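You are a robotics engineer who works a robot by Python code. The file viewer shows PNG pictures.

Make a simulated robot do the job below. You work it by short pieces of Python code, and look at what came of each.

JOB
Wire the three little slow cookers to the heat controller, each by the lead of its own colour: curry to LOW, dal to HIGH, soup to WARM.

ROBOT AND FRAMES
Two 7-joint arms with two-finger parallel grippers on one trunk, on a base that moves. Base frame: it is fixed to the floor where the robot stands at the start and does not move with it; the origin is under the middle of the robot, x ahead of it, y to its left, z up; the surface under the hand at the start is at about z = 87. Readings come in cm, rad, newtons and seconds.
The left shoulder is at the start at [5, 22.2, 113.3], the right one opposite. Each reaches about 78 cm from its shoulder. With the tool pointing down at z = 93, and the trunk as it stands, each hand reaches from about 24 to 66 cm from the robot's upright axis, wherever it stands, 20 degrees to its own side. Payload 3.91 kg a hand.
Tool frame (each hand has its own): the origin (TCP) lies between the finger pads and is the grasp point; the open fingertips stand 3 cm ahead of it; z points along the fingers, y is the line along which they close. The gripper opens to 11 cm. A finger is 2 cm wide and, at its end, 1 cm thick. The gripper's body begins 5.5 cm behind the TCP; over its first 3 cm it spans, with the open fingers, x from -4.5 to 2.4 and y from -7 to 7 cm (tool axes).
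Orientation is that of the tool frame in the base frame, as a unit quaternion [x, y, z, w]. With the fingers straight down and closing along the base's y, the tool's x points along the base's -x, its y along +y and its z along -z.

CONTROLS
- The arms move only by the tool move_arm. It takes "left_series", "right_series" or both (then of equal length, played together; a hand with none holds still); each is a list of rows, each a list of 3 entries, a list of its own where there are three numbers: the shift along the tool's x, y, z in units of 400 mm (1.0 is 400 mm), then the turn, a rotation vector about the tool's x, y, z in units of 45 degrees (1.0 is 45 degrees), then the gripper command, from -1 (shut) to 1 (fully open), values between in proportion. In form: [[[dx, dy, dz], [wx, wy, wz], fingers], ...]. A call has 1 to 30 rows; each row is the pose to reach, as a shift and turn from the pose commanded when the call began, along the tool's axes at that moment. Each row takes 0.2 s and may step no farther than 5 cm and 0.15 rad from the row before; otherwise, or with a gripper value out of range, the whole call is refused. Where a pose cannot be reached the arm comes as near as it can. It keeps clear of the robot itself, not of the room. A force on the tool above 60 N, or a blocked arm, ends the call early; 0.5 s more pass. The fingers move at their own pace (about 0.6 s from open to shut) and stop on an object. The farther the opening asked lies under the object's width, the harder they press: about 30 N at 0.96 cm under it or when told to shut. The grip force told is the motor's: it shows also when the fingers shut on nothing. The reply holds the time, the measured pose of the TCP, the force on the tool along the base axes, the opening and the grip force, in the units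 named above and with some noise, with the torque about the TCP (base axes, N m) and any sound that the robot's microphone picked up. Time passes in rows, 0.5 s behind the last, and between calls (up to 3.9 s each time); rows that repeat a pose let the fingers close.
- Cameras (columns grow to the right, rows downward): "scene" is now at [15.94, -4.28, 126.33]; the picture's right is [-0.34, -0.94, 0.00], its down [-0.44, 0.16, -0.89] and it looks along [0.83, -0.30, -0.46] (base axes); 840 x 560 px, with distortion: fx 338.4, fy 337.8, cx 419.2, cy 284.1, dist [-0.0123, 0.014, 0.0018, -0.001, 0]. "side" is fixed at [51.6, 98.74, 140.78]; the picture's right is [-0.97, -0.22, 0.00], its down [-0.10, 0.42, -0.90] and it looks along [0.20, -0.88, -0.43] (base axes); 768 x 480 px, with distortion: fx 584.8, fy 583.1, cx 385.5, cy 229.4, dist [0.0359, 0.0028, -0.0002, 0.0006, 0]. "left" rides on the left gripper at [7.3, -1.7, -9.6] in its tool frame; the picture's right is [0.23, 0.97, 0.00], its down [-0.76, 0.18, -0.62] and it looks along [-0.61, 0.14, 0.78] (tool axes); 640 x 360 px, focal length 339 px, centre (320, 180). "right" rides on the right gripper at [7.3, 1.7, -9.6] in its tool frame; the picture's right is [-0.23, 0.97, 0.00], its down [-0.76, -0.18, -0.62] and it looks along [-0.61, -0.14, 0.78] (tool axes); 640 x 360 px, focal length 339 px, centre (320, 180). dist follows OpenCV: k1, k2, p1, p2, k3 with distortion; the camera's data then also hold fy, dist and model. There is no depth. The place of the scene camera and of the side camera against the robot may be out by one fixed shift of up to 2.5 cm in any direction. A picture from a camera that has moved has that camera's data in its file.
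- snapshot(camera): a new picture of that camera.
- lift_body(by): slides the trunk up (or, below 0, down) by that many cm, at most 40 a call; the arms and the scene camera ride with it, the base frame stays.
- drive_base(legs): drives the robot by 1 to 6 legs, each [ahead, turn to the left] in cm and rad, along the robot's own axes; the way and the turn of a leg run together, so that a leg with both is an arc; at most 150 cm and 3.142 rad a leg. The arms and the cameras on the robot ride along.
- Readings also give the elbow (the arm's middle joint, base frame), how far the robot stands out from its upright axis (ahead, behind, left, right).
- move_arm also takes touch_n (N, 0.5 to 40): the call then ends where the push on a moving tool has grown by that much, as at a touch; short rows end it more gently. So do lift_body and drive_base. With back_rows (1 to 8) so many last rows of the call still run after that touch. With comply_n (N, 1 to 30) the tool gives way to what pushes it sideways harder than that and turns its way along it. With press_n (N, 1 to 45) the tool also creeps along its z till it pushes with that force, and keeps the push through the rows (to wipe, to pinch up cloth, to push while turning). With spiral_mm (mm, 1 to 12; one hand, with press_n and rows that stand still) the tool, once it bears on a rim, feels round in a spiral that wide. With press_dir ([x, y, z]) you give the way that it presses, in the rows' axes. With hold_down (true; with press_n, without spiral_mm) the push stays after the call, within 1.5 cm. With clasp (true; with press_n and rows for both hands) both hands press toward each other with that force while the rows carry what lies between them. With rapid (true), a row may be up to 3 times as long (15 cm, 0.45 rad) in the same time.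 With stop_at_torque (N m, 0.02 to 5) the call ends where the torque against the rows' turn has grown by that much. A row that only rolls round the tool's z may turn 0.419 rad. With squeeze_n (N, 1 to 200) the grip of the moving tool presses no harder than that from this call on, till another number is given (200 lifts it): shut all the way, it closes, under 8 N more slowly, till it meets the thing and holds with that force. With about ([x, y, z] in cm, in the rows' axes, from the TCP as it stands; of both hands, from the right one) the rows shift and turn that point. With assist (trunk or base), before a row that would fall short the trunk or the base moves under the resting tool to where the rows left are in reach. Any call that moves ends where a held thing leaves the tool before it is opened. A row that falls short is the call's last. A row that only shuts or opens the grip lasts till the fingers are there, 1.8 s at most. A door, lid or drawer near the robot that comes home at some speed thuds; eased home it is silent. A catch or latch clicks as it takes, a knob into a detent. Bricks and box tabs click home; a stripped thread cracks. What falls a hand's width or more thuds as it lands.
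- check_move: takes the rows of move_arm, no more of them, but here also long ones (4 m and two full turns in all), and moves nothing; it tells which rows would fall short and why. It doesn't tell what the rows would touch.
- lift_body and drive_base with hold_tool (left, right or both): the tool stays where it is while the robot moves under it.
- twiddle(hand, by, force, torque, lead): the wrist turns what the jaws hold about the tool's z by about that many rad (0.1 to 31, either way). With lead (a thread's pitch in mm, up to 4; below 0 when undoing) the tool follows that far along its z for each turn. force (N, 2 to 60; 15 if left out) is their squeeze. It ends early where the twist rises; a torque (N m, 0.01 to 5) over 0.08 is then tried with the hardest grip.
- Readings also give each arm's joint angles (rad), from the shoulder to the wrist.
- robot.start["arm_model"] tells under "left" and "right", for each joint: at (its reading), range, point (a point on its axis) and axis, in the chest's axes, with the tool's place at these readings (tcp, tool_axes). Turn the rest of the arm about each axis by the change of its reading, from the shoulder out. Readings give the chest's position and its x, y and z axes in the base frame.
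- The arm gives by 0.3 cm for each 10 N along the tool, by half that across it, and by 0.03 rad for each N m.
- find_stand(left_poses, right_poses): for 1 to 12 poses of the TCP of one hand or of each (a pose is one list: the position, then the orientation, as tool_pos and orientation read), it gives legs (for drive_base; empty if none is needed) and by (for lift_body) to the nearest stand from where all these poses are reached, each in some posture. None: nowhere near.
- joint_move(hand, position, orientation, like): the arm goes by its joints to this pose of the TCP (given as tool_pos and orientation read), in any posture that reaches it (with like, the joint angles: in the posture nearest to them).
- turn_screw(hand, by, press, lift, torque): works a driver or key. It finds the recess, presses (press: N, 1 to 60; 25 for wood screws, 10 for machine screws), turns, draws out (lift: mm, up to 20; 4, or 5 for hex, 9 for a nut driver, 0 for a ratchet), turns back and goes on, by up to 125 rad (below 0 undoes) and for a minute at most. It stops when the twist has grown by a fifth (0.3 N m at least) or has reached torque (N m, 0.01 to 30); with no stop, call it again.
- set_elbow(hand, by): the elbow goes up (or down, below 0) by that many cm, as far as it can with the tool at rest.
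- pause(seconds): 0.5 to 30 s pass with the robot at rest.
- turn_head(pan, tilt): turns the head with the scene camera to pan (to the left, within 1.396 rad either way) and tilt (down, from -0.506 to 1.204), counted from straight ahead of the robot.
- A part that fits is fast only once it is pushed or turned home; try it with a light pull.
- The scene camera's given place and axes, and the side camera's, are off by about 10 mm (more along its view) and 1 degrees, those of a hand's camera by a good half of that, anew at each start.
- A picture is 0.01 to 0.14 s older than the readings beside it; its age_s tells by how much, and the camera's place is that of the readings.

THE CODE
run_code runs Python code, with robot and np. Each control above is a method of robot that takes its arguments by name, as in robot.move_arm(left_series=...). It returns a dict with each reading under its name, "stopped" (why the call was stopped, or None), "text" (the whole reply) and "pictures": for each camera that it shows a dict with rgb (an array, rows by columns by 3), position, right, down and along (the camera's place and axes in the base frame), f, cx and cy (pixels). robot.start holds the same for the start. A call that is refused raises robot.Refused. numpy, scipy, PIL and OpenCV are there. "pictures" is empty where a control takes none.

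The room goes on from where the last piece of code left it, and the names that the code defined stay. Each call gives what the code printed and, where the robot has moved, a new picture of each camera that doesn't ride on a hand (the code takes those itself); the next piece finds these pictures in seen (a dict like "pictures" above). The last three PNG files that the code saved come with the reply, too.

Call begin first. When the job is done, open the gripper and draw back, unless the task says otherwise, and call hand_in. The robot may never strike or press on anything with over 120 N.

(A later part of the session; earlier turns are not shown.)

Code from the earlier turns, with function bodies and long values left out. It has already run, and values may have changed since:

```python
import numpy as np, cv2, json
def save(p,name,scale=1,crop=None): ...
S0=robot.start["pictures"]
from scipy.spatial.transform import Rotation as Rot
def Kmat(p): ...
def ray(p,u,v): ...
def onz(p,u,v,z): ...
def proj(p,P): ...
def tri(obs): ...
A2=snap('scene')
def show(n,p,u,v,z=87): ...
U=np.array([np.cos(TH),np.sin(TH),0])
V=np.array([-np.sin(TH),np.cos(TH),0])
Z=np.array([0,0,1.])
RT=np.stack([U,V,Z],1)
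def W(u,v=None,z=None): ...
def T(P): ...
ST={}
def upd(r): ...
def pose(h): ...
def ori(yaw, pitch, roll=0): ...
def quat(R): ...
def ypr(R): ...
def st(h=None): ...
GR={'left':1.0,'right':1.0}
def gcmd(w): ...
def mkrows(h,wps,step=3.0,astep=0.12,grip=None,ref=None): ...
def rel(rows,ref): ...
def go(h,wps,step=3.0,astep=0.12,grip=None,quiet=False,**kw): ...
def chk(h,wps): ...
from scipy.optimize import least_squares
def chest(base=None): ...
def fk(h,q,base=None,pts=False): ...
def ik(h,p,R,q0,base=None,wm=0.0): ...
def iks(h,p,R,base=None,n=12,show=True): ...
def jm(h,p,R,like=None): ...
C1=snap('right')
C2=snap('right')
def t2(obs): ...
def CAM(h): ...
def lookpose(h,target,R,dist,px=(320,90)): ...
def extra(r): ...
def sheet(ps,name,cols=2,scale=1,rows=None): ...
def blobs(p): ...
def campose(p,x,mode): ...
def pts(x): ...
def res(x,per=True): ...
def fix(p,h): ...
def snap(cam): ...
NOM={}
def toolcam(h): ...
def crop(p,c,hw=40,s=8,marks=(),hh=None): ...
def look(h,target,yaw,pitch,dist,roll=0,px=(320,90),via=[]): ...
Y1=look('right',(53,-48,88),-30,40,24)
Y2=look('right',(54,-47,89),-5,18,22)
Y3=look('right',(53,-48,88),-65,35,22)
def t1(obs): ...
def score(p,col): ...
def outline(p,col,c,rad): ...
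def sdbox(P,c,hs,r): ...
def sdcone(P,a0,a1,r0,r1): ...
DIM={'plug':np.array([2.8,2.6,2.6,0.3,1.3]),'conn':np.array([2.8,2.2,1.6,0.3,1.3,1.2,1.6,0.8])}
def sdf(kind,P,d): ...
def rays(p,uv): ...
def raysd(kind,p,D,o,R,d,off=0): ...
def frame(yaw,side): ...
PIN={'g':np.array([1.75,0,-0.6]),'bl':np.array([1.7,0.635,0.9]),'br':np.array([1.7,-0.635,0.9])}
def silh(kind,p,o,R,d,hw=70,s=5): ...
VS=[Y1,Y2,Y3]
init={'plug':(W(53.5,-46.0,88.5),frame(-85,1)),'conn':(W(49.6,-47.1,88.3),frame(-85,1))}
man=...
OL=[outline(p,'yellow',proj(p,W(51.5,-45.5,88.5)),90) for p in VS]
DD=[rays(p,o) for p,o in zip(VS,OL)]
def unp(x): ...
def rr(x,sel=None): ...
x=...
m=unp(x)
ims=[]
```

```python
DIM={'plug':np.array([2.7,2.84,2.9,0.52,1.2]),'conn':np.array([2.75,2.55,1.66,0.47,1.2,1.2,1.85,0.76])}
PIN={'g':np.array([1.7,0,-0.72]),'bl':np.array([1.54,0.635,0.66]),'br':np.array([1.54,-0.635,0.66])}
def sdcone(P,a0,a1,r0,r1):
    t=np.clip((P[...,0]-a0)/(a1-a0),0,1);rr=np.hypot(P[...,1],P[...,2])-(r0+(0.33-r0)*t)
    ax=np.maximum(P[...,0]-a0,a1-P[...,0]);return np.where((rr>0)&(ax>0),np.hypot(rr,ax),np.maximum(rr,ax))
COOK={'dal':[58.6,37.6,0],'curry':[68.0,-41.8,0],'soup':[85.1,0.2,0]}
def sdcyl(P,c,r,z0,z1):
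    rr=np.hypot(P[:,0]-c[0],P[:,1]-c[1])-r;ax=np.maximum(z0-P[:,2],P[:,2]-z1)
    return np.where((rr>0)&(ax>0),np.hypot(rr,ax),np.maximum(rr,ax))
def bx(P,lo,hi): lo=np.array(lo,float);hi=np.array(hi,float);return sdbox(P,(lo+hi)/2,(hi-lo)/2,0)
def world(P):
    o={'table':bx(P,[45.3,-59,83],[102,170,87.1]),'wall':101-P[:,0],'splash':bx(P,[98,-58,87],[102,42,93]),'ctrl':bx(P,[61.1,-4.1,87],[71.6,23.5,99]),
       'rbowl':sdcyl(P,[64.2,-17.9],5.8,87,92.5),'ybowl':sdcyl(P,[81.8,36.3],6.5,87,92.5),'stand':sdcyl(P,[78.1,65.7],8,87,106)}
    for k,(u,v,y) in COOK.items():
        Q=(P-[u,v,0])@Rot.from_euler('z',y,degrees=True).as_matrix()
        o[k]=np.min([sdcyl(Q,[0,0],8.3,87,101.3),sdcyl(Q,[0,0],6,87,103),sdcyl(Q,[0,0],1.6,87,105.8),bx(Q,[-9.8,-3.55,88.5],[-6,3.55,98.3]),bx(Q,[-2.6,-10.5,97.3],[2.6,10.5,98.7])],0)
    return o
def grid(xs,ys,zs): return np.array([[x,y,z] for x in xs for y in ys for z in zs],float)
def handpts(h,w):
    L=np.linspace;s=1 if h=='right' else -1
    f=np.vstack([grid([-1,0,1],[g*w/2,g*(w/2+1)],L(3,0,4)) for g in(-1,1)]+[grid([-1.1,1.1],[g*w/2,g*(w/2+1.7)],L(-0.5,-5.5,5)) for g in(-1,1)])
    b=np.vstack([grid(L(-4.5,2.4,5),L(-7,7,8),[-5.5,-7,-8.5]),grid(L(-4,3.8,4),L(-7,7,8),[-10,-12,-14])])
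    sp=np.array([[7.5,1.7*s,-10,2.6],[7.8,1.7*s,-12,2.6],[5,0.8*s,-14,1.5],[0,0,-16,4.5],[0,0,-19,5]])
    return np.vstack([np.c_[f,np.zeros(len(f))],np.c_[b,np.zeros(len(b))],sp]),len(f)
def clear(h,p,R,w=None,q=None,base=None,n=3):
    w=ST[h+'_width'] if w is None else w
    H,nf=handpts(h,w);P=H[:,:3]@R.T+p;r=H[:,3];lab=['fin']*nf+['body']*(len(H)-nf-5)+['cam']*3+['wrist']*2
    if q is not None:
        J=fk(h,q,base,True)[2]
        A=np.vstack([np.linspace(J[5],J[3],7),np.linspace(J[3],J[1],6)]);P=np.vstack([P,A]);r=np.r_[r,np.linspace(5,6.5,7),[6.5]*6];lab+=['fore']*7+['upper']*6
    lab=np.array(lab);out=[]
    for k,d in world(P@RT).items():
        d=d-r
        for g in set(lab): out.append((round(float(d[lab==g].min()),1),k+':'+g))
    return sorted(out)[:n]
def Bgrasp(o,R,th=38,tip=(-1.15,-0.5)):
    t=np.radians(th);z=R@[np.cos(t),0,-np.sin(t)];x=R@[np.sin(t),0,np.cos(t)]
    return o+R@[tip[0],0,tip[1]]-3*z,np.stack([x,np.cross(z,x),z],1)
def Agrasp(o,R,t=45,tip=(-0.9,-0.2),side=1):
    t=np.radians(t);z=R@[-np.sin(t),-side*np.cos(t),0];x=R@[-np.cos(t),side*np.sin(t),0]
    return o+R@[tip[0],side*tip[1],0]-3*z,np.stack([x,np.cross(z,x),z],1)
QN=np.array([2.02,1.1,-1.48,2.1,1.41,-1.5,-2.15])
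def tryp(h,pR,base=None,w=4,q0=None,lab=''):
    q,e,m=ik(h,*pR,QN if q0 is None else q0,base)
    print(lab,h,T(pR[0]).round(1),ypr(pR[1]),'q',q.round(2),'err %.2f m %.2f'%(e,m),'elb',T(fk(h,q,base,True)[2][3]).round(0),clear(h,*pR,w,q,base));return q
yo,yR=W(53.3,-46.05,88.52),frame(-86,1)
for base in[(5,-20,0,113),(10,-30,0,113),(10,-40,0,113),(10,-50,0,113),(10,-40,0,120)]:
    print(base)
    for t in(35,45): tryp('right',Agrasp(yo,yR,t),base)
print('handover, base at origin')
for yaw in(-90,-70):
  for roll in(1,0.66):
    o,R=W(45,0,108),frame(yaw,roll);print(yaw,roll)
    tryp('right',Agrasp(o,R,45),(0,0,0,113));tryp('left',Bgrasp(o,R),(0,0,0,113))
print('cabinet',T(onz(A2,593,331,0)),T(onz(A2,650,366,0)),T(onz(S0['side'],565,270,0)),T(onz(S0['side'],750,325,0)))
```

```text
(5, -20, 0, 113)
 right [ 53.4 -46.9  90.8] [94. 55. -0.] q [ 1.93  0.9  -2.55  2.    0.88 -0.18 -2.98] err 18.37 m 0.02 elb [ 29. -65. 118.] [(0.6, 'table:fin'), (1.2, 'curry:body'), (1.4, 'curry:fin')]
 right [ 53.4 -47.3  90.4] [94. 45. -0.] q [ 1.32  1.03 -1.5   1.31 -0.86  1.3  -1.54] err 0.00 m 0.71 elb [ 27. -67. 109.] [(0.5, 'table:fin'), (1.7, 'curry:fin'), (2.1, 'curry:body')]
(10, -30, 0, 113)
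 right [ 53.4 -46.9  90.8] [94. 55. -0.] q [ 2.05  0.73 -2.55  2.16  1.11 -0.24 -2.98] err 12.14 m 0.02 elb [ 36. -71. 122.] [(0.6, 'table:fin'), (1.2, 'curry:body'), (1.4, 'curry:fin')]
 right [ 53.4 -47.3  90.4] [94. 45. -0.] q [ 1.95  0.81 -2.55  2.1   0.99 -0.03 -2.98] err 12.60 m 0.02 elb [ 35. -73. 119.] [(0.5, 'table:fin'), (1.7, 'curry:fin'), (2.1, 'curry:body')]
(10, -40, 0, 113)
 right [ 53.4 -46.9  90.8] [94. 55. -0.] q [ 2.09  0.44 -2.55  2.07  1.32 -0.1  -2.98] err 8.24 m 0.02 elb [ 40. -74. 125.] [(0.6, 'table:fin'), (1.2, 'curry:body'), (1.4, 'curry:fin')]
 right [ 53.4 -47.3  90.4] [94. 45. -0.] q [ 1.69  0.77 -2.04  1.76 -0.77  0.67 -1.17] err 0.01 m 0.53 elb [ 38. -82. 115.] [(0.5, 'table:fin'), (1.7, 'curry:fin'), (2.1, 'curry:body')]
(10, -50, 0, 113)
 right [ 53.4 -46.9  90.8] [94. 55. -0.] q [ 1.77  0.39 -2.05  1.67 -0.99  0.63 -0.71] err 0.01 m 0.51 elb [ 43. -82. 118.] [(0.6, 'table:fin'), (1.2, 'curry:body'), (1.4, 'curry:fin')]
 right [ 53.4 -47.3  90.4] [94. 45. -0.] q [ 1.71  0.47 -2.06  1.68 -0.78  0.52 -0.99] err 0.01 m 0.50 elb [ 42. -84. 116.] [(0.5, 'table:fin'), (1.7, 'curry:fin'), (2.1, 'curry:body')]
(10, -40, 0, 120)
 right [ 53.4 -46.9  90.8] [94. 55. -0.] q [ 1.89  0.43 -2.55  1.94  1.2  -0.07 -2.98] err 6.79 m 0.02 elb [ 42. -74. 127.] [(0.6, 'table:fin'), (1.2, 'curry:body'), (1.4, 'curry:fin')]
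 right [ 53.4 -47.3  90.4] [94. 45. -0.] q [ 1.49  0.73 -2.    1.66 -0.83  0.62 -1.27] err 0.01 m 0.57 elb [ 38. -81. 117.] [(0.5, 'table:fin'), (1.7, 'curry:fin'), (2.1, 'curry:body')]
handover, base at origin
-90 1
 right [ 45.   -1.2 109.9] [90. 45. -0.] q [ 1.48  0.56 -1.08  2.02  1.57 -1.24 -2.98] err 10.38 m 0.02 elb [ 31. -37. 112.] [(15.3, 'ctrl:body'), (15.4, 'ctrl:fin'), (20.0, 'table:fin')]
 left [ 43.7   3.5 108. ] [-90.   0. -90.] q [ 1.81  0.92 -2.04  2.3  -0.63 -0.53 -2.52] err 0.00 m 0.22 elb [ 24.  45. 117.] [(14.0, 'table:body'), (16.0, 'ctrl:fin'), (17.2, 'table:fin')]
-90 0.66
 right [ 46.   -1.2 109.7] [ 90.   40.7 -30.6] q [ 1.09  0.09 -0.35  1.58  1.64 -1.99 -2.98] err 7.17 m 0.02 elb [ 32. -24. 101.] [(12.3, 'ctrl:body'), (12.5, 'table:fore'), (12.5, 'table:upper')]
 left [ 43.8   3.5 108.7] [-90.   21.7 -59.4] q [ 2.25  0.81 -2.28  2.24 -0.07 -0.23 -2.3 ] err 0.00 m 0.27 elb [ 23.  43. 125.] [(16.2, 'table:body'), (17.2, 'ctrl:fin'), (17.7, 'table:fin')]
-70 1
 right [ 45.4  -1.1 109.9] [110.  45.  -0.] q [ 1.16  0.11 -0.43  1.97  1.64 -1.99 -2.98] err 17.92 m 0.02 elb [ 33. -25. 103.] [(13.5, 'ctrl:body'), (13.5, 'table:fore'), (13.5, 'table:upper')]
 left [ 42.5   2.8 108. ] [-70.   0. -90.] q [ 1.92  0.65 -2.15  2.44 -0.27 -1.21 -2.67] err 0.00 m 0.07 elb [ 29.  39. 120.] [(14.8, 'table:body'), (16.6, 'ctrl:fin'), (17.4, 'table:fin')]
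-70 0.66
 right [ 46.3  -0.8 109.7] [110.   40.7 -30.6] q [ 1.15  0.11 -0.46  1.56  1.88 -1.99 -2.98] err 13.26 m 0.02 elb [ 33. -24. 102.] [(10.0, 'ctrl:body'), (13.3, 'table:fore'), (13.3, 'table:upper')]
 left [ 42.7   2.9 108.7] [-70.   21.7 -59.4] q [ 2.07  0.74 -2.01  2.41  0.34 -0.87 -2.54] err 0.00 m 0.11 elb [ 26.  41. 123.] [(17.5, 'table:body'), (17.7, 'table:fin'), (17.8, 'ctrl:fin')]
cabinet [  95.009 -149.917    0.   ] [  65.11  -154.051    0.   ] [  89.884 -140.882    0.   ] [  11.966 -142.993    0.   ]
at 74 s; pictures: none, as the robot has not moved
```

```python
QA=np.array([1.7,0.77,-2.04,1.76,-0.77,0.67,-1.17])
for pos in[(45,0,108),(45,-6,105),(45,-10,100)]:
 for yaw in(-100,-80):
  for roll in(1,0.7):
    o,R=W(pos),frame(yaw,roll);print(pos,yaw,roll)
    tryp('right',Agrasp(o,R,45),(0,0,0,113),q0=QA);tryp('left',Bgrasp(o,R),(0,0,0,113))
def handhand(pa,Ra,wa,pb,Rb,wb,ha='right',hb='left'):
    L=np.linspace
    def dense(h,w):
        H,nf=handpts(h,w)
        f=np.vstack([grid(L(-1,1,5),[g*w/2,g*(w/2+.5),g*(w/2+1)],L(3,0,13)) for g in(-1,1)])
        return np.vstack([np.c_[f,np.zeros(len(f))],H])
    def sdh(h,w,P):
        s=1 if h=='right' else -1;Q=P.copy();Q[:,1]=np.abs(Q[:,1])
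        return np.min([bx(Q,[-1,w/2,0],[1,w/2+1,3]),bx(Q,[-1.1,w/2,-5.5],[1.1,w/2+1.7,-0.3])],0),np.min([bx(P,[-4.5,-7,-8.5],[2.4,7,-5.5]),bx(P,[-4,-7,-14],[3.8,7,-8.5]),np.linalg.norm(P-[7.5,1.7*s,-10.5],axis=1)-3],0)
    out=[]
    for (h1,p1,R1,w1),(h2,p2,R2,w2) in[((ha,pa,Ra,wa),(hb,pb,Rb,wb)),((hb,pb,Rb,wb),(ha,pa,Ra,wa))]:
        H=dense(h1,w1);P=(H[:,:3]@R1.T+p1-p2)@R2;a,b=sdh(h2,w2,P);out+=[(a-H[:,3]).min(),(b-H[:,3]).min()]
    return round(min(out[0],out[2]),2),round(min(out[1],out[3]),2)
o,R=W(45,0,108),frame(-90,1)
for t in(25,35,45):
    print(t,[handhand(*Agrasp(o,R,t),2.9,*Bgrasp(o,R),wb) for wb in(2.84,4.5,6)])
```

```text
(45, 0, 108) -100 1
 right [ 44.8  -1.2 109.9] [80. 45. -0.] q [ 1.7   0.67 -1.4   1.8  -1.21  1.03 -0.28] err 0.00 m 0.72 elb [ 29. -39. 117.] [(15.4, 'ctrl:fin'), (16.6, 'ctrl:body'), (20.0, 'table:fin')]
 left [ 44.3   3.7 108. ] [-100.    0.  -90.] q [ 1.58  0.99 -1.77  2.17 -1.09 -0.19 -2.15] err 0.00 m 0.34 elb [ 23.  46. 113.] [(13.9, 'table:body'), (15.6, 'ctrl:body'), (15.7, 'ctrl:fin')]
(45, 0, 108) -100 0.7
 right [ 45.6  -1.4 109.7] [ 80.   41.7 -27. ] q [ 1.68  0.59 -1.44  1.5  -0.79  1.21 -0.34] err 0.00 m 0.80 elb [ 31. -37. 116.] [(13.9, 'ctrl:body'), (15.3, 'ctrl:fin'), (17.7, 'rbowl:body')]
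 left [ 44.4   3.7 108.6] [-100.    19.5  -63. ] q [ 1.5   0.97 -1.45  2.13 -1.63  0.35 -1.14] err 0.00 m 0.38 elb [ 23.  46. 112.] [(15.4, 'table:body'), (16.9, 'ctrl:fin'), (17.3, 'dal:fore')]
(45, 0, 108) -80 1
 right [ 45.2  -1.2 109.9] [100.  45.  -0.] q [ 1.72  0.58 -1.45  1.56 -0.9   1.2  -0.8 ] err 0.00 m 0.81 elb [ 31. -37. 117.] [(14.3, 'ctrl:body'), (15.5, 'ctrl:fin'), (20.0, 'table:fin')]
 left [ 43.1   3.2 108. ] [-80.   0. -90.] q [ 1.88  0.81 -2.11  2.39 -0.42 -0.86 -2.65] err 0.00 m 0.12 elb [ 26.  43. 119.] [(14.3, 'table:body'), (16.3, 'ctrl:fin'), (17.3, 'table:fin')]
(45, 0, 108) -80 0.7
 right [ 46.1  -1.1 109.7] [100.   41.7 -27. ] q [ 1.75  0.4  -1.58  1.17 -0.57  1.51 -0.74] err 0.00 m 0.50 elb [ 33. -32. 118.] [(11.3, 'ctrl:body'), (14.6, 'ctrl:fin'), (17.4, 'rbowl:body')]
 left [ 43.2   3.3 108.6] [-80.   19.5 -63. ] q [ 2.13  0.81 -2.13  2.36  0.16 -0.59 -2.54] err 0.00 m 0.16 elb [ 24.  43. 124.] [(16.5, 'table:body'), (17.5, 'ctrl:fin'), (17.7, 'table:fin')]
(45, -6, 105) -100 1
 right [ 44.8  -7.2 106.9] [80. 45. -0.] q [ 1.61  0.85 -1.38  1.86 -1.17  1.05 -0.43] err 0.00 m 0.65 elb [ 26. -43. 114.] [(14.2, 'ctrl:fin'), (17.0, 'table:fin'), (17.2, 'rbowl:body')]
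 left [ 44.3  -2.3 105. ] [-100.    0.  -90.] q [ 1.63  0.75 -1.93  2.11 -0.9  -0.41 -2.33] err 0.00 m 0.40 elb [ 28.  41. 114.] [(10.9, 'table:body'), (14.2, 'table:fin'), (14.8, 'ctrl:fin')]
(45, -6, 105) -100 0.7
 right [ 45.6  -7.4 106.7] [ 80.   41.7 -27. ] q [ 1.62  0.74 -1.45  1.55 -0.77  1.25 -0.46] err 0.00 m 0.75 elb [ 28. -41. 114.] [(13.8, 'ctrl:body'), (13.9, 'ctrl:fin'), (14.0, 'rbowl:body')]
 left [ 44.4  -2.3 105.6] [-100.    19.5  -63. ] q [ 1.98  0.67 -2.12  2.09 -0.46 -0.19 -2.09] err 0.00 m 0.42 elb [ 28.  39. 122.] [(12.5, 'table:body'), (14.6, 'table:fin'), (15.5, 'ctrl:fin')]
(45, -6, 105) -80 1
 right [ 45.2  -7.2 106.9] [100.  45.  -0.] q [ 1.66  0.75 -1.45  1.62 -0.89  1.23 -0.92] err 0.00 m 0.77 elb [ 28. -41. 115.] [(14.2, 'ctrl:fin'), (14.6, 'ctrl:body'), (16.3, 'rbowl:body')]
 left [ 43.1  -2.8 105. ] [-80.   0. -90.] q [ 1.81  0.52 -2.14  2.28 -0.41 -1.07 -2.6 ] err 0.00 m 0.23 elb [ 31.  35. 118.] [(11.4, 'table:body'), (14.3, 'table:fin'), (15.4, 'ctrl:fin')]
(45, -6, 105) -80 0.7
 right [ 46.1  -7.1 106.7] [100.   41.7 -27. ] q [ 1.71  0.55 -1.61  1.25 -0.59  1.54 -0.83] err 0.00 m 0.47 elb [ 31. -36. 117.] [(11.6, 'ctrl:body'), (13.0, 'rbowl:body'), (13.5, 'ctrl:fin')]
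 left [ 43.2  -2.7 105.6] [-80.   19.5 -63. ] q [ 1.99  0.56 -2.07  2.28  0.08 -0.78 -2.43] err 0.00 m 0.23 elb [ 29.  37. 123.] [(13.7, 'table:body'), (14.7, 'table:fin'), (16.1, 'ctrl:fin')]
(45, -10, 100) -100 1
 right [ 44.8 -11.2 101.9] [80. 45. -0.] q [ 1.47  0.97 -1.36  1.89 -1.19  1.02 -0.58] err 0.00 m 0.63 elb [ 23. -46. 112.] [(12.0, 'table:fin'), (12.9, 'rbowl:body'), (13.8, 'ctrl:fin')]
 left [ 44.3  -6.3 100. ] [-100.    0.  -90.] q [ 1.49  0.58 -1.94  2.   -0.94 -0.51 -2.38] err 0.00 m 0.52 elb [ 31.  37. 110.] [(5.9, 'table:body'), (9.2, 'table:fin'), (11.0, 'table:wrist')]
(45, -10, 100) -100 0.7
 right [ 45.6 -11.4 101.7] [ 80.   41.7 -27. ] q [ 1.51  0.84 -1.46  1.56 -0.8   1.26 -0.59] err 0.00 m 0.75 elb [ 26. -43. 112.] [(10.1, 'rbowl:body'), (10.7, 'table:fin'), (12.1, 'table:body')]
 left [ 44.4  -6.3 100.6] [-100.    19.5  -63. ] q [ 1.81  0.53 -2.09  2.01 -0.46 -0.32 -2.18] err 0.00 m 0.48 elb [ 31.  36. 118.] [(7.7, 'table:body'), (9.6, 'table:fin'), (14.4, 'ctrl:body')]
(45, -10, 100) -80 1
 right [ 45.2 -11.2 101.9] [100.  45.  -0.] q [ 1.54  0.86 -1.45  1.65 -0.93  1.23 -1.04] err 0.00 m 0.78 elb [ 26. -43. 113.] [(11.3, 'rbowl:body'), (12.0, 'table:fin'), (13.9, 'rbowl:fin')]
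 left [ 43.1  -6.8 100. ] [-80.   0. -90.] q [ 1.64  0.35 -2.13  2.14 -0.49 -1.15 -2.61] err 0.00 m 0.38 elb [ 34.  31. 114.] [(6.8, 'table:body'), (9.4, 'table:fin'), (14.6, 'table:wrist')]
(45, -10, 100) -80 0.7
 right [ 46.1 -11.1 101.7] [100.   41.7 -27. ] q [ 1.62  0.65 -1.63  1.28 -0.64  1.54 -0.94] err 0.00 m 0.47 elb [ 30. -39. 114.] [(8.2, 'rbowl:body'), (10.7, 'ctrl:body'), (10.7, 'table:fin')]
 left [ 43.2  -6.7 100.6] [-80.   19.5 -63. ] q [ 1.81  0.39 -2.07  2.17 -0.04 -0.89 -2.4 ] err 0.00 m 0.34 elb [ 33.  32. 119.] [(9.6, 'table:body'), (9.7, 'table:fin'), (14.8, 'ctrl:fin')]
25 [(np.float64(0.46), np.float64(5.97)), (np.float64(0.69), np.float64(5.22)), (np.float64(0.89), np.float64(4.54))]
35 [(np.float64(0.59), np.float64(6.14)), (np.float64(0.92), np.float64(5.46)), (np.float64(1.21), np.float64(4.85))]
45 [(np.float64(0.7), np.float64(6.32)), (np.float64(1.13), np.float64(5.8)), (np.float64(1.52), np.float64(5.28))]
at 74 s; pictures: none, as the robot has not moved
```

```python
def handle(c,side,pitch,rad=9.6,z=97.4):
    u,v,y=c;Rz=Rot.from_euler('z',y,degrees=True).as_matrix()
    tip=W(np.array([u,v,0])+Rz@[0,side*rad,z]);R=ori(y-90*side,pitch)
    return tip-3*R[:,2],R
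for base in[(15,0,0,113),(20,0,0,113),(20,0,0,118)]:
    for c in([85.1,0.2,0],[85.1,-4.1,26]):
        for pit in (45,60):
            COOK['soup']=c;tryp('left',handle(c,1,pit),base,w=6.5,lab=str(base)+str(c))
COOK['soup']=[85.1,0.2,0]
```

```text
(15, 0, 0, 113)[85.1, 0.2, 0] left [85.1 11.9 99.5] [-90.  45.   0.] q [ 1.61  0.1  -2.13  0.14 -0.23  1.44 -1.59] err 5.48 m 0.10 elb [ 50.  24. 113.] [(0.6, 'soup:fin'), (6.5, 'dal:fore'), (6.6, 'ctrl:body')]
(15, 0, 0, 113)[85.1, 0.2, 0] left [ 85.1  11.3 100. ] [-90.  60.   0.] q [ 2.06  0.33 -2.55  1.55  1.4  -0.09 -2.98] err 22.17 m 0.02 elb [ 46.  31. 125.] [(0.6, 'soup:fin'), (3.6, 'ctrl:fore'), (5.8, 'soup:body')]
(15, 0, 0, 113)[85.1, -4.1, 26] left [80.   6.4 99.5] [-64.  45.   0.] q [ 1.82  0.5  -2.02  1.5   1.57 -0.43 -2.98] err 9.80 m 0.02 elb [ 46.  35. 119.] [(0.6, 'soup:fin'), (1.2, 'ctrl:body'), (3.2, 'ctrl:fin')]
(15, 0, 0, 113)[85.1, -4.1, 26] left [ 80.2   5.9 100. ] [-64.  60.   0.] q [ 1.79  0.41 -1.87  1.42  1.57 -0.82 -2.98] err 11.12 m 0.02 elb [ 47.  32. 119.] [(0.6, 'soup:fin'), (3.5, 'ctrl:body'), (3.8, 'ctrl:fin')]
(20, 0, 0, 113)[85.1, 0.2, 0] left [85.1 11.9 99.5] [-90.  45.   0.] q [ 1.6   0.11 -1.98  0.14 -0.38  1.52 -1.58] err 1.26 m 0.10 elb [ 55.  24. 113.] [(0.6, 'soup:fin'), (6.3, 'dal:fore'), (6.5, 'dal:upper')]
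(20, 0, 0, 113)[85.1, 0.2, 0] left [ 85.1  11.3 100. ] [-90.  60.   0.] q [ 2.12  0.37 -2.55  1.68  1.41 -0.12 -2.98] err 19.98 m 0.02 elb [ 50.  32. 126.] [(0.6, 'soup:fin'), (4.4, 'ctrl:fore'), (5.8, 'soup:body')]
(20, 0, 0, 113)[85.1, -4.1, 26] left [80.   6.4 99.5] [-64.  45.   0.] q [ 1.85  0.58 -2.01  1.64  1.57 -0.47 -2.98] err 7.45 m 0.02 elb [ 50.  37. 119.] [(0.6, 'soup:fin'), (1.2, 'ctrl:body'), (3.2, 'ctrl:fin')]
(20, 0, 0, 113)[85.1, -4.1, 26] left [ 80.2   5.9 100. ] [-64.  60.   0.] q [ 1.78  0.49 -1.81  1.55  1.57 -0.89 -2.98] err 8.51 m 0.02 elb [ 52.  34. 118.] [(0.6, 'soup:fin'), (3.5, 'ctrl:body'), (3.8, 'ctrl:fin')]
(20, 0, 0, 118)[85.1, 0.2, 0] left [85.1 11.9 99.5] [-90.  45.   0.] q [ 1.51  0.12 -1.88  0.14 -0.47  1.46 -1.63] err 1.43 m 0.11 elb [ 55.  24. 116.] [(0.6, 'soup:fin'), (6.6, 'ctrl:body'), (6.8, 'soup:body')]
(20, 0, 0, 118)[85.1, 0.2, 0] left [ 85.1  11.3 100. ] [-90.  60.   0.] q [ 2.02  0.36 -2.55  1.62  1.35 -0.1  -2.98] err 18.79 m 0.02 elb [ 51.  32. 129.] [(0.6, 'soup:fin'), (5.8, 'ctrl:fore'), (5.8, 'soup:body')]
(20, 0, 0, 118)[85.1, -4.1, 26] left [80.   6.4 99.5] [-64.  45.   0.] q [ 1.85  0.51 -2.18  1.6   1.57 -0.28 -2.98] err 6.88 m 0.02 elb [ 51.  35. 124.] [(0.6, 'soup:fin'), (1.2, 'ctrl:body'), (3.2, 'ctrl:fin')]
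(20, 0, 0, 118)[85.1, -4.1, 26] left [ 80.2   5.9 100. ] [-64.  60.   0.] q [ 1.79  0.45 -1.98  1.53  1.57 -0.71 -2.98] err 8.02 m 0.02 elb [ 52.  34. 123.] [(0.6, 'soup:fin'), (3.5, 'ctrl:body'), (3.8, 'ctrl:fin')]
at 74 s; pictures: none, as the robot has not moved
```

```python
def panel(c,pitch=60,back=8.7,z=95.3):
    u,v,y=c;Rz=Rot.from_euler('z',y,degrees=True).as_matrix()
    tip=W(np.array([u,v,0])+Rz@[-back,0,z]);R=ori(y,pitch)
    return tip-3*R[:,2],R
for c in([85.1,0.2,0],[85.1,-2,13],[85.1,-4.1,26]):
    COOK['soup']=c;tryp('right',panel(c),(16,0,0,113),w=7.1)
COOK['soup']=[85.1,0.2,0]
go('right',[(W(44,-22,119),ori(0,50))])
def drive(legs):
    r=upd(robot.drive_base(legs=[[float(a),float(b)] for a,b in legs]));e=extra(r)
    if e or r['stopped']: print('>>',r['stopped'],e)
    return r
drive([[20,0]]);st()
go('right',[(W(70,0,108),ori(0,45))]);robot.pause(seconds=0.5);D1=snap('right')
go('right',[(W(72,-8,107),ori(20,45))]);robot.pause(seconds=0.5);D2=snap('right')
def cookpts(c):
    u,v,y=c;Rz=Rot.from_euler('z',y,degrees=True).as_matrix()
    return np.array([W(np.array([u,v,0])+Rz@q) for q in [[-9.8,3.5,98.3],[-9.8,-3.5,98.3],[-9.8,3.5,88.6],[-9.8,-3.5,88.6],[-9.8,0,91.6],[0,0,105.5],[2.5,10.4,98.5],[-2.5,10.4,98.5],[2.5,-10.4,98.5],[-2.5,-10.4,98.5]]])
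sheet([crop(p,(320,120),160,4,proj(p,cookpts(COOK['soup'])),120) for p in(D1,D2)],'d.png',1)
```

```text
right [74.9  0.2 97.9] [ 0. 60.  0.] q [ 1.64  0.15 -1.63  1.26  1.17 -1.32 -1.97] err 0.00 m 0.55 elb [ 51. -25. 115.] [(-0.0, 'soup:fin'), (1.3, 'ctrl:fin'), (1.4, 'ctrl:body')]
 right [75.2 -4.3 97.9] [13. 60.  0.] q [ 1.63  0.34 -1.61  1.39  1.23 -1.21 -2.25] err 0.00 m 0.74 elb [ 50. -30. 115.] [(-0.0, 'soup:fin'), (0.6, 'ctrl:fin'), (1.4, 'ctrl:body')]
 right [75.9 -8.6 97.9] [26. 60.  0.] q [ 1.6   0.49 -1.58  1.4   1.35 -1.12 -2.62] err 0.00 m 0.38 elb [ 48. -34. 114.] [(-0.0, 'soup:fin'), (0.7, 'ctrl:fin'), (1.8, 'ctrl:body')]
right uvz [ 43.99 -22.26 119.13] ypr [-0.  49.8 -0.2] F [-0.4  1.   0.2] Tq [ 0.   -0.01 -0.02] w 11.01 g 0.1 q [ 2.17  0.96 -1.59  1.95  1.47 -1.5  -2.14] elb [ 17. -45. 124.]
left uvz [ 64.31  25.13 118.05] ypr [ 0.  45.4  0. ] F [0.2 0.4 0.6] Tq [ 0.04 -0.01 -0.01] w 10.98 g 0.0 q [ 2.42  1.01 -1.95  2.    1.48 -1.25 -2.16] elb [ 33.  47. 126.]
right uvz [ 64.07 -22.09 119.01] ypr [-0.  49.9 -0.2] F [-0.9 -1.2  0.6] Tq [ 0.03 -0.03  0.01] w 11.01 g 0.1 q [ 2.17  0.96 -1.59  1.95  1.47 -1.5  -2.14] elb [ 37. -45. 124.]
base uv [16.1  0.3] hd 0.7 chest z 113.8 out [51.4, 29.3, 53.3, 51.7] t 77.7
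right uvz [ 70.01   0.12 107.95] ypr [-0.3 44.9  0.1] F [ 0.5 -0.3  0.3] Tq [-0.01 -0.02  0.01] w 11.01 g 0.1 q [ 1.92  0.27 -1.73  1.68  1.1  -1.37 -1.64] elb [ 49. -27. 123.]
right uvz [ 72.    -7.88 107.1 ] ypr [20.2 44.9 -0.1] F [ 0.   0.  -0.2] Tq [-0.03  0.01  0.01] w 11.01 g 0.0 q [ 1.86  0.65 -1.72  1.8   1.18 -1.03 -2.16] elb [ 45. -38. 121.]
at 83 s; pictures: scene, side, d.png
```

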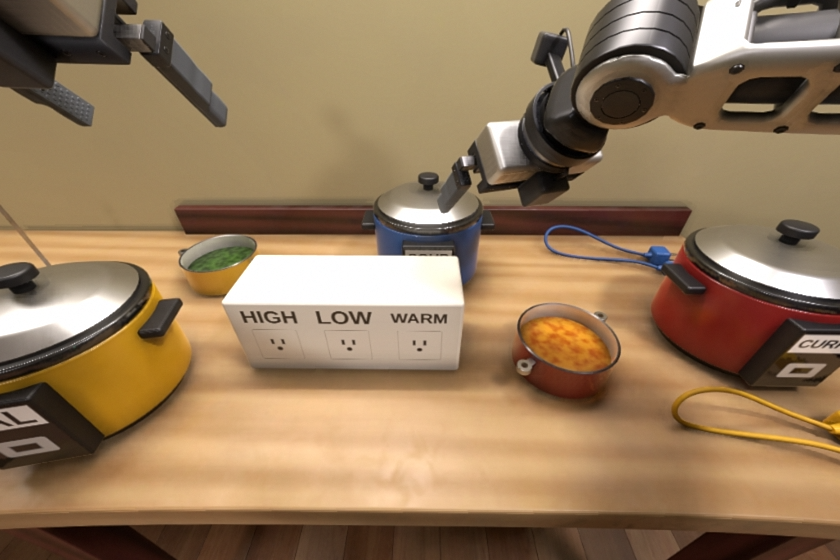

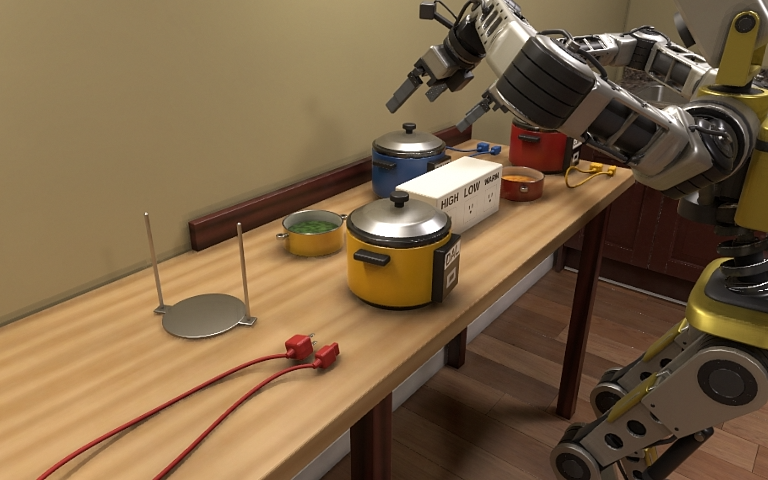

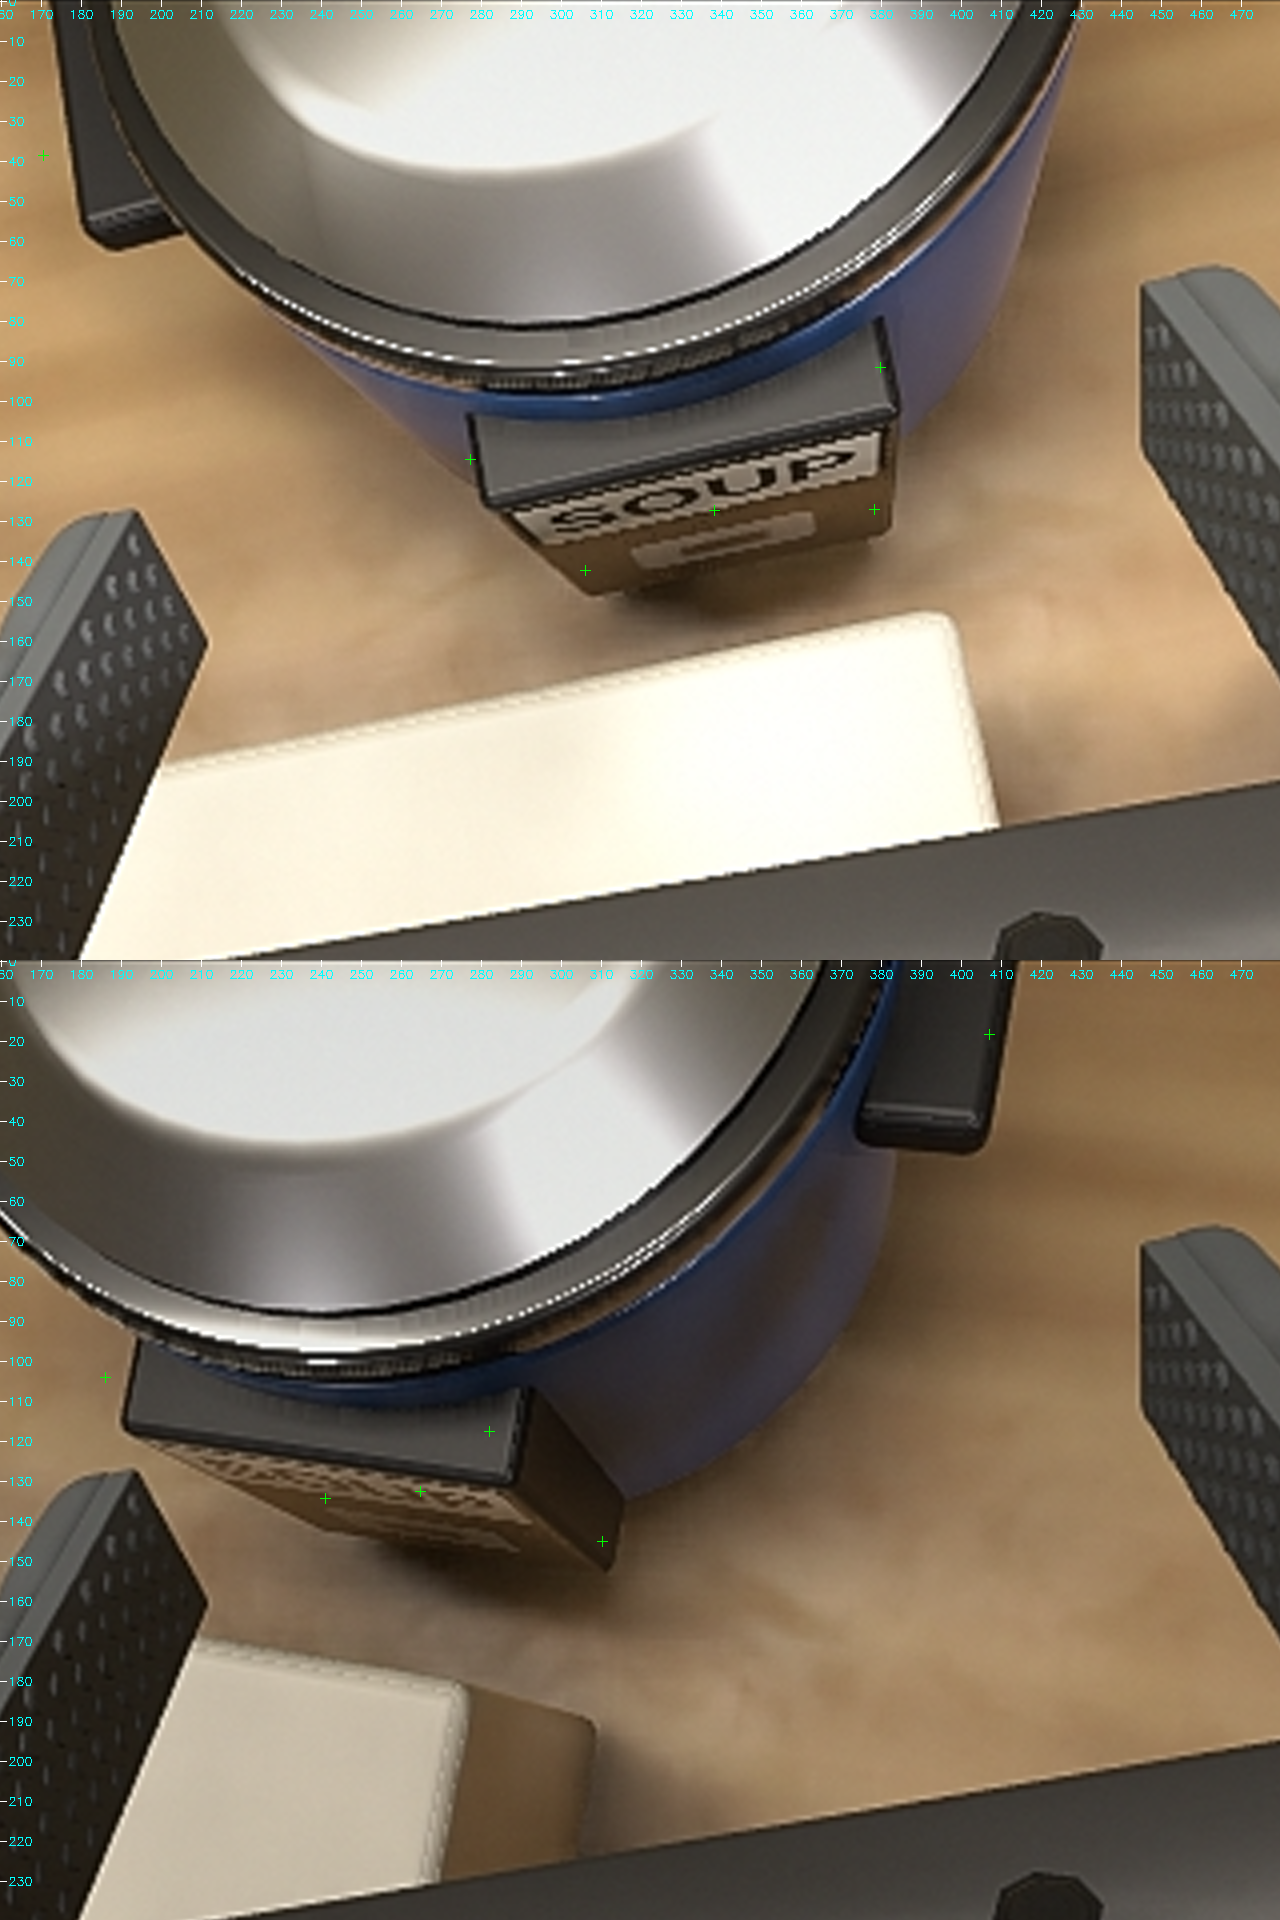

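```python
print('TL',t1([(D1,281,126),(D2,190,117)]))
print('TR',t1([(D1,384.5,102.5),(D2,288,130.5)]))
print('BR',t1([(D1,382.5,133),(D2,312.5,152)]))
print('BL',t1([(D1,308,148.5),(D2,241,142)]))
print('top back R',t1([(D1,380,79.5),(D2,293,106.5)]))
print('ctrl BR top',t1([(D1,397,153),(D2,276.5,181)]))
print('ctrl BR bot',T(onz(D2,308.5,190,87.1)))
def circ(P):
    A=np.c_[2*P[:,:2],np.ones(len(P))];s=np.linalg.lstsq(A,(P[:,:2]**2).sum(1),rcond=None)[0];return s[:2],np.sqrt(s[2]+s[:2]@s[:2])
for z in(100.5,101,101.5):
    print(z,circ(np.array([T(onz(D1,u,v,z)) for u,v in[(190,0),(200,33),(236,66),(300,81),(350,70),(395,33),(413,0)]])),circ(np.array([T(onz(D2,u,v,z)) for u,v in[(160,42),(190,76),(237,87.5),(290,78),(340,43),(364,0)]])))
C1f,C2f=fix(C1,'right'),fix(C2,'right')
print('knob',T(onz(C2f,329,18,105.5)),'rim',circ(np.array([T(onz(C2f,u/2,v/2,100.8)) for u,v in[(478,110),(513,0),(875,0),(897,90),(540,258),(670,301),(830,236)]])))
print('handles',T(onz(C2f,930/2,49/2,98.5)),T(onz(C2f,461/2,94/2,98.5)),T(onz(C2f,456/2,194/2,98.5)),T(onz(D2,404,39,98.5)),T(onz(D1,181,55,98.5)))
```

```text
TL (array([74.64,  3.74, 97.49]), [0.05, 0.05])
TR (array([74.74, -3.57, 97.33]), [0.06, 0.06])
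BR (array([74.7 , -3.59, 88.33]), [0.0, 0.0])
BL (array([74.61,  3.6 , 88.49]), [0.05, 0.05])
top back R (array([76.44, -3.58, 97.24]), [0.04, 0.04])
ctrl BR top (array([71.13, -3.64, 97.95]), [0.01, 0.01])
ctrl BR bot [71.131 -3.613 87.1  ]
100.5 (array([83.7  ,  0.179]), np.float64(7.580750874577705)) (array([83.466, -0.407]), np.float64(7.3036035262933465))
101 (array([83.297,  0.134]), np.float64(7.388118989798697)) (array([83.124, -0.669]), np.float64(7.110754049213877))
101.5 (array([82.894,  0.089]), np.float64(7.195487105019849)) (array([82.781, -0.931]), np.float64(6.917904572135776))
knob [ 83.103  -0.023 105.5  ] rim (array([83.929,  0.081]), np.float64(8.307118408905042))
handles [86.335 -9.985 98.5  ] [86.231 10.188 98.5  ] [81.386 10.102 98.5  ] [ 81.239 -10.248  98.5  ] [81.135  9.96  98.5  ]
at 83 s; pictures: none, as the robot has not moved
```

```python
COOK={'dal':[58.2,37.6,0],'curry':[67.4,-41.8,0],'soup':[84.0,0.05,0]}
SOUP0=list(COOK['soup'])
def world(P):
    o={'table':bx(P,[45.3,-59,83],[102,170,87.1]),'wall':100-P[:,0],'splash':bx(P,[97,-58,87],[102,42,93]),'ctrl':bx(P,[61.1,-3.7,87],[71.2,23.2,98.1]),
       'rbowl':sdcyl(P,[64.2,-17.9],5.8,87,92.5),'ybowl':sdcyl(P,[81.8,36.3],6.5,87,92.5),'stand':sdcyl(P,[78.1,65.7],8,87,106)}
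    for k,(u,v,y) in COOK.items():
        Q=(P-[u,v,0])@Rot.from_euler('z',y,degrees=True).as_matrix()
        o[k]=np.min([sdcyl(Q,[0,0],8.3,87,100.8),sdcyl(Q,[0,0],6,87,102.8),sdcyl(Q,[0,0],1.6,87,105.5),bx(Q,[-9.3,-3.65,88.3],[-6,3.65,97.4]),bx(Q,[-2.6,-10.5,96.5],[2.6,10.5,98.5])],0)
    return o
def grip(h,w=None,n=2,**kw):
    GR[h]=-1.0 if w is None else gcmd(w)
    r=upd(robot.move_arm(**{h+'_series':[[[0,0,0],[0,0,0],GR[h]]]*n},**kw));e=extra(r)
    if e or r['stopped']: print('>>',r['stopped'],e)
    return r
def campose_tool(p):
    c,Rc=NOM[p['hand']];raw=p['raw'];R=np.stack([raw['right'],raw['down'],raw['along']],1)@Rc.T
    return raw['position']-R@c,R
p,R=panel(COOK['soup'],65,8.6,94.8)
print(clear('right',p,R,8.8,n=5))
go('right',[(p-6*R[:,2]+Z*1.5,R)],grip=gcmd(8.8))
go('right',[(p-4*R[:,2],R)])
r=go('right',[(p,R)],step=1,touch_n=4)
E1=snap('right');save(E1,'e.png',2,(0,0,640,260));print(T(campose_tool(E1)[0]),T(p))
```

```text
[(0.6, 'soup:fin'), (1.3, 'ctrl:fin'), (2.5, 'ctrl:body'), (3.2, 'soup:body'), (4.5, 'soup:cam')]
right uvz [ 71.49  -0.22 104.5 ] ypr [-0.2 65.  -0. ] F [-0.3  0.3  0.4] Tq [-0.02  0.    0.01] w 8.82 g 0.1 q [ 1.85  0.2  -1.71  1.36  1.45 -1.38 -1.94] elb [ 50. -26. 122.]
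right uvz [ 72.4    0.21 101.03] ypr [ 0.3 65.2 -0. ] F [-0.1  0.  -0.7] Tq [-0.02 -0.03 -0.05] w 8.82 g 0.1 q [ 1.78  0.18 -1.74  1.33  1.4  -1.32 -1.94] elb [ 50. -25. 120.]
right uvz [74.13  0.02 97.67] ypr [-0.2 65.  -0. ] F [0.4 0.4 0.3] Tq [-0.03 -0.    0.03] w 8.82 g 0.0 q [ 1.73  0.15 -1.78  1.25  1.38 -1.25 -1.97] elb [ 51. -24. 118.]
[73.993  0.146 97.607] [74.132  0.05  97.519]
at 87 s; pictures: scene, side, e.png
```

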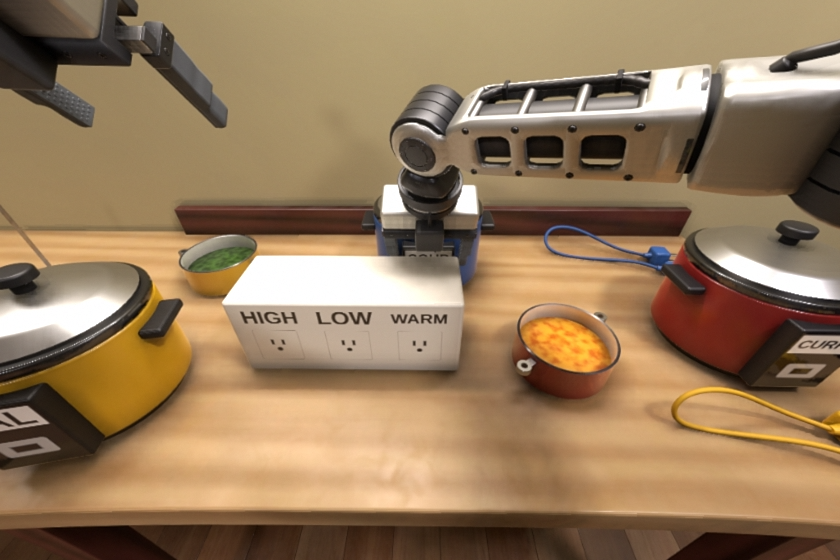

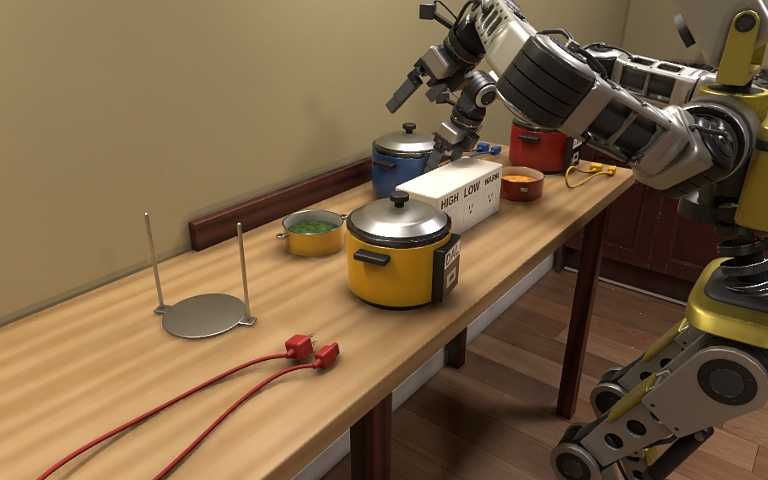

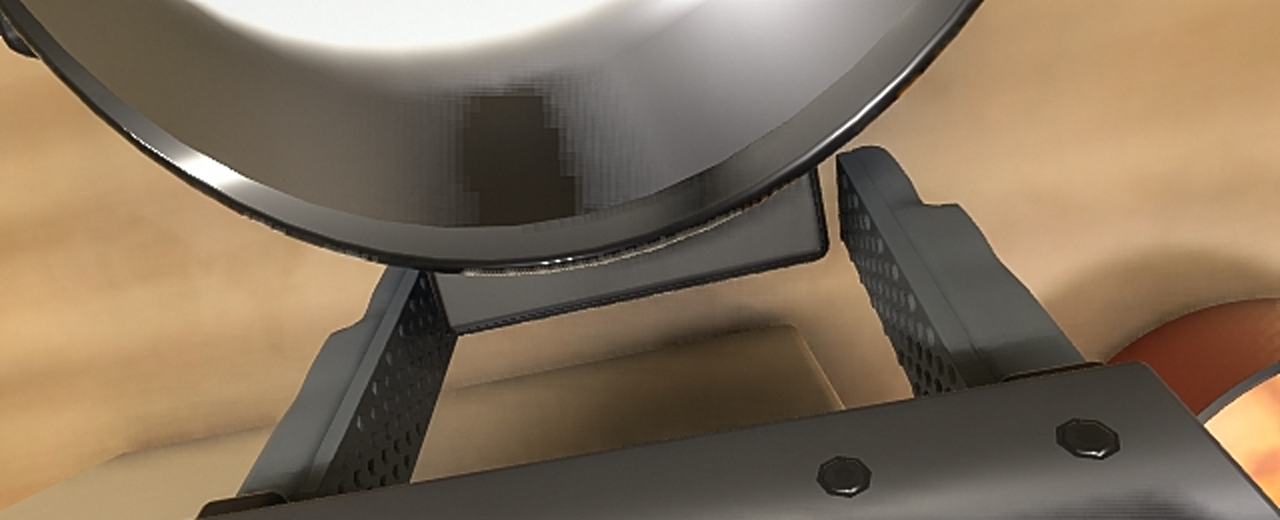

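```python
grip('right',None,3);st('right')
P0,R0=pose('right')
def soup_pose(f,dv=-4.2,dy=26):
    Rz=Rot.from_euler('z',dy*f,degrees=True).as_matrix();c=W(SOUP0[0],SOUP0[1],0)
    return c+V*dv*f+Rz@(P0-c),Rz@R0
r=go('right',[soup_pose(0.12)],step=0.2,astep=0.02,touch_n=22)
E2=snap('right');save(E2,'e.png',2,(0,0,640,260))
```

```text
right uvz [74.14  0.05 97.66] ypr [-0.2 65.  -0. ] F [-0.6  0.9  0. ] Tq [-0.01  0.    0.  ] w 7.62 g 30.2 q [ 1.73  0.15 -1.78  1.25  1.38 -1.25 -1.97] elb [ 51. -24. 118.]
right uvz [74.07 -0.43 97.61] ypr [ 2.7 65.   0. ] F [-3.3  8.2  1.5] Tq [-0.13 -0.07 -0.26] w 7.62 g 30.0 q [ 1.72  0.19 -1.78  1.28  1.38 -1.23 -2.02] elb [ 51. -25. 118.]
at 90 s; pictures: scene, side, e.png
```

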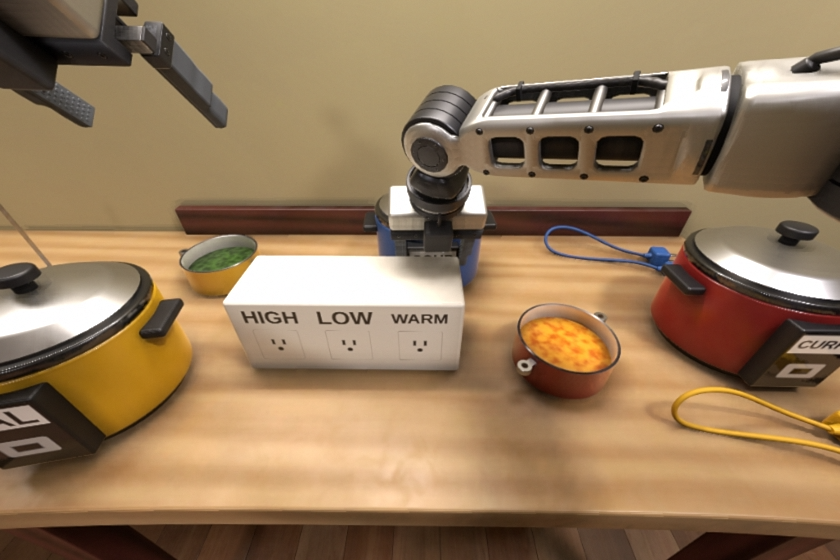

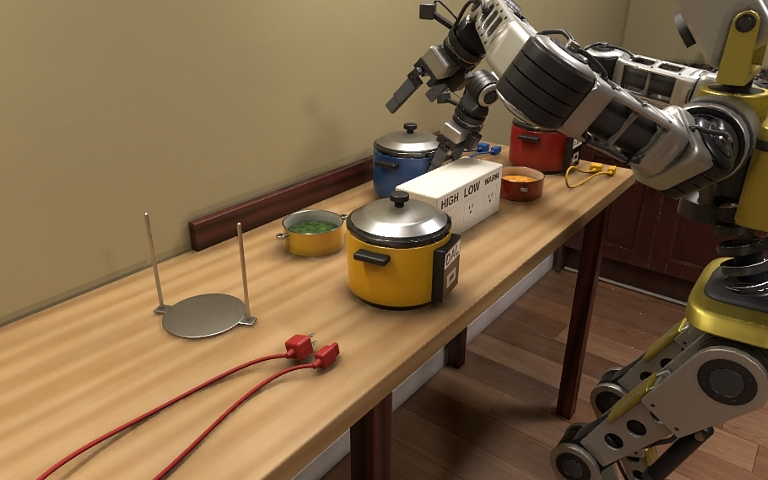

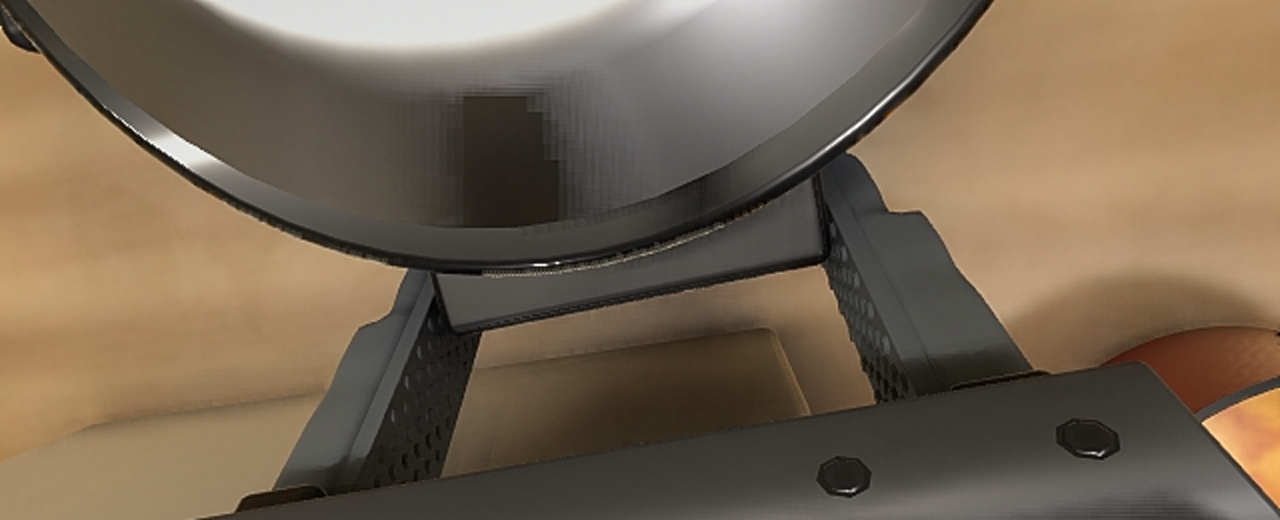

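```python
CMD={'right':soup_pose(0.12)}
def go(h,wps,step=3.0,astep=0.12,grip=None,quiet=False,cmd=False,hold=0,**kw):
    if grip is not None: GR[h]=grip
    ref=CMD[h] if cmd else pose(h)
    rows=mkrows(h,wps,step,astep,ref=ref);rows+=[rows[-1]]*hold
    while rows:
        ch,rows=rows[:30],rows[30:]
        r=upd(robot.move_arm(**{h+'_series':rel(ch,ref)},**kw))
        ref=ch[-1][:2];CMD[h]=ref
        e=extra(r)
        if e or r['stopped']: print('>>',r['stopped'],e)
        if r['stopped']: CMD[h]=pose(h);break
    if not quiet: st(h)
    return r
r=go('right',[soup_pose(f) for f in np.linspace(0.2,0.55,5)],step=0.35,astep=0.03,touch_n=18,cmd=True)
if not r['stopped']: r=go('right',[soup_pose(f) for f in np.linspace(0.62,1.0,5)],step=0.35,astep=0.03,touch_n=18,cmd=True)
print(T(CMD['right'][0]))
E3=snap('right');save(E3,'e.png',2,(0,0,640,260))
```

```text
right uvz [74.27 -4.09 97.68] ypr [15.1 65.3  0.1] F [-8.   8.  -0.2] Tq [-0.   -0.13  0.19] w 7.62 g 29.5 q [ 1.71  0.35 -1.75  1.38  1.41 -1.16 -2.3 ] elb [ 50. -30. 118.]
right uvz [74.93 -7.87 97.57] ypr [27.1 65.  -0. ] F [-7.5  8.8  0.7] Tq [-0.12 -0.03  0.44] w 7.61 g 30.3 q [ 1.7   0.47 -1.74  1.39  1.5  -1.09 -2.64] elb [ 49. -33. 117.]
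[75.137 -8.478 97.66 ]
at 96 s; pictures: scene, side, e.png
```

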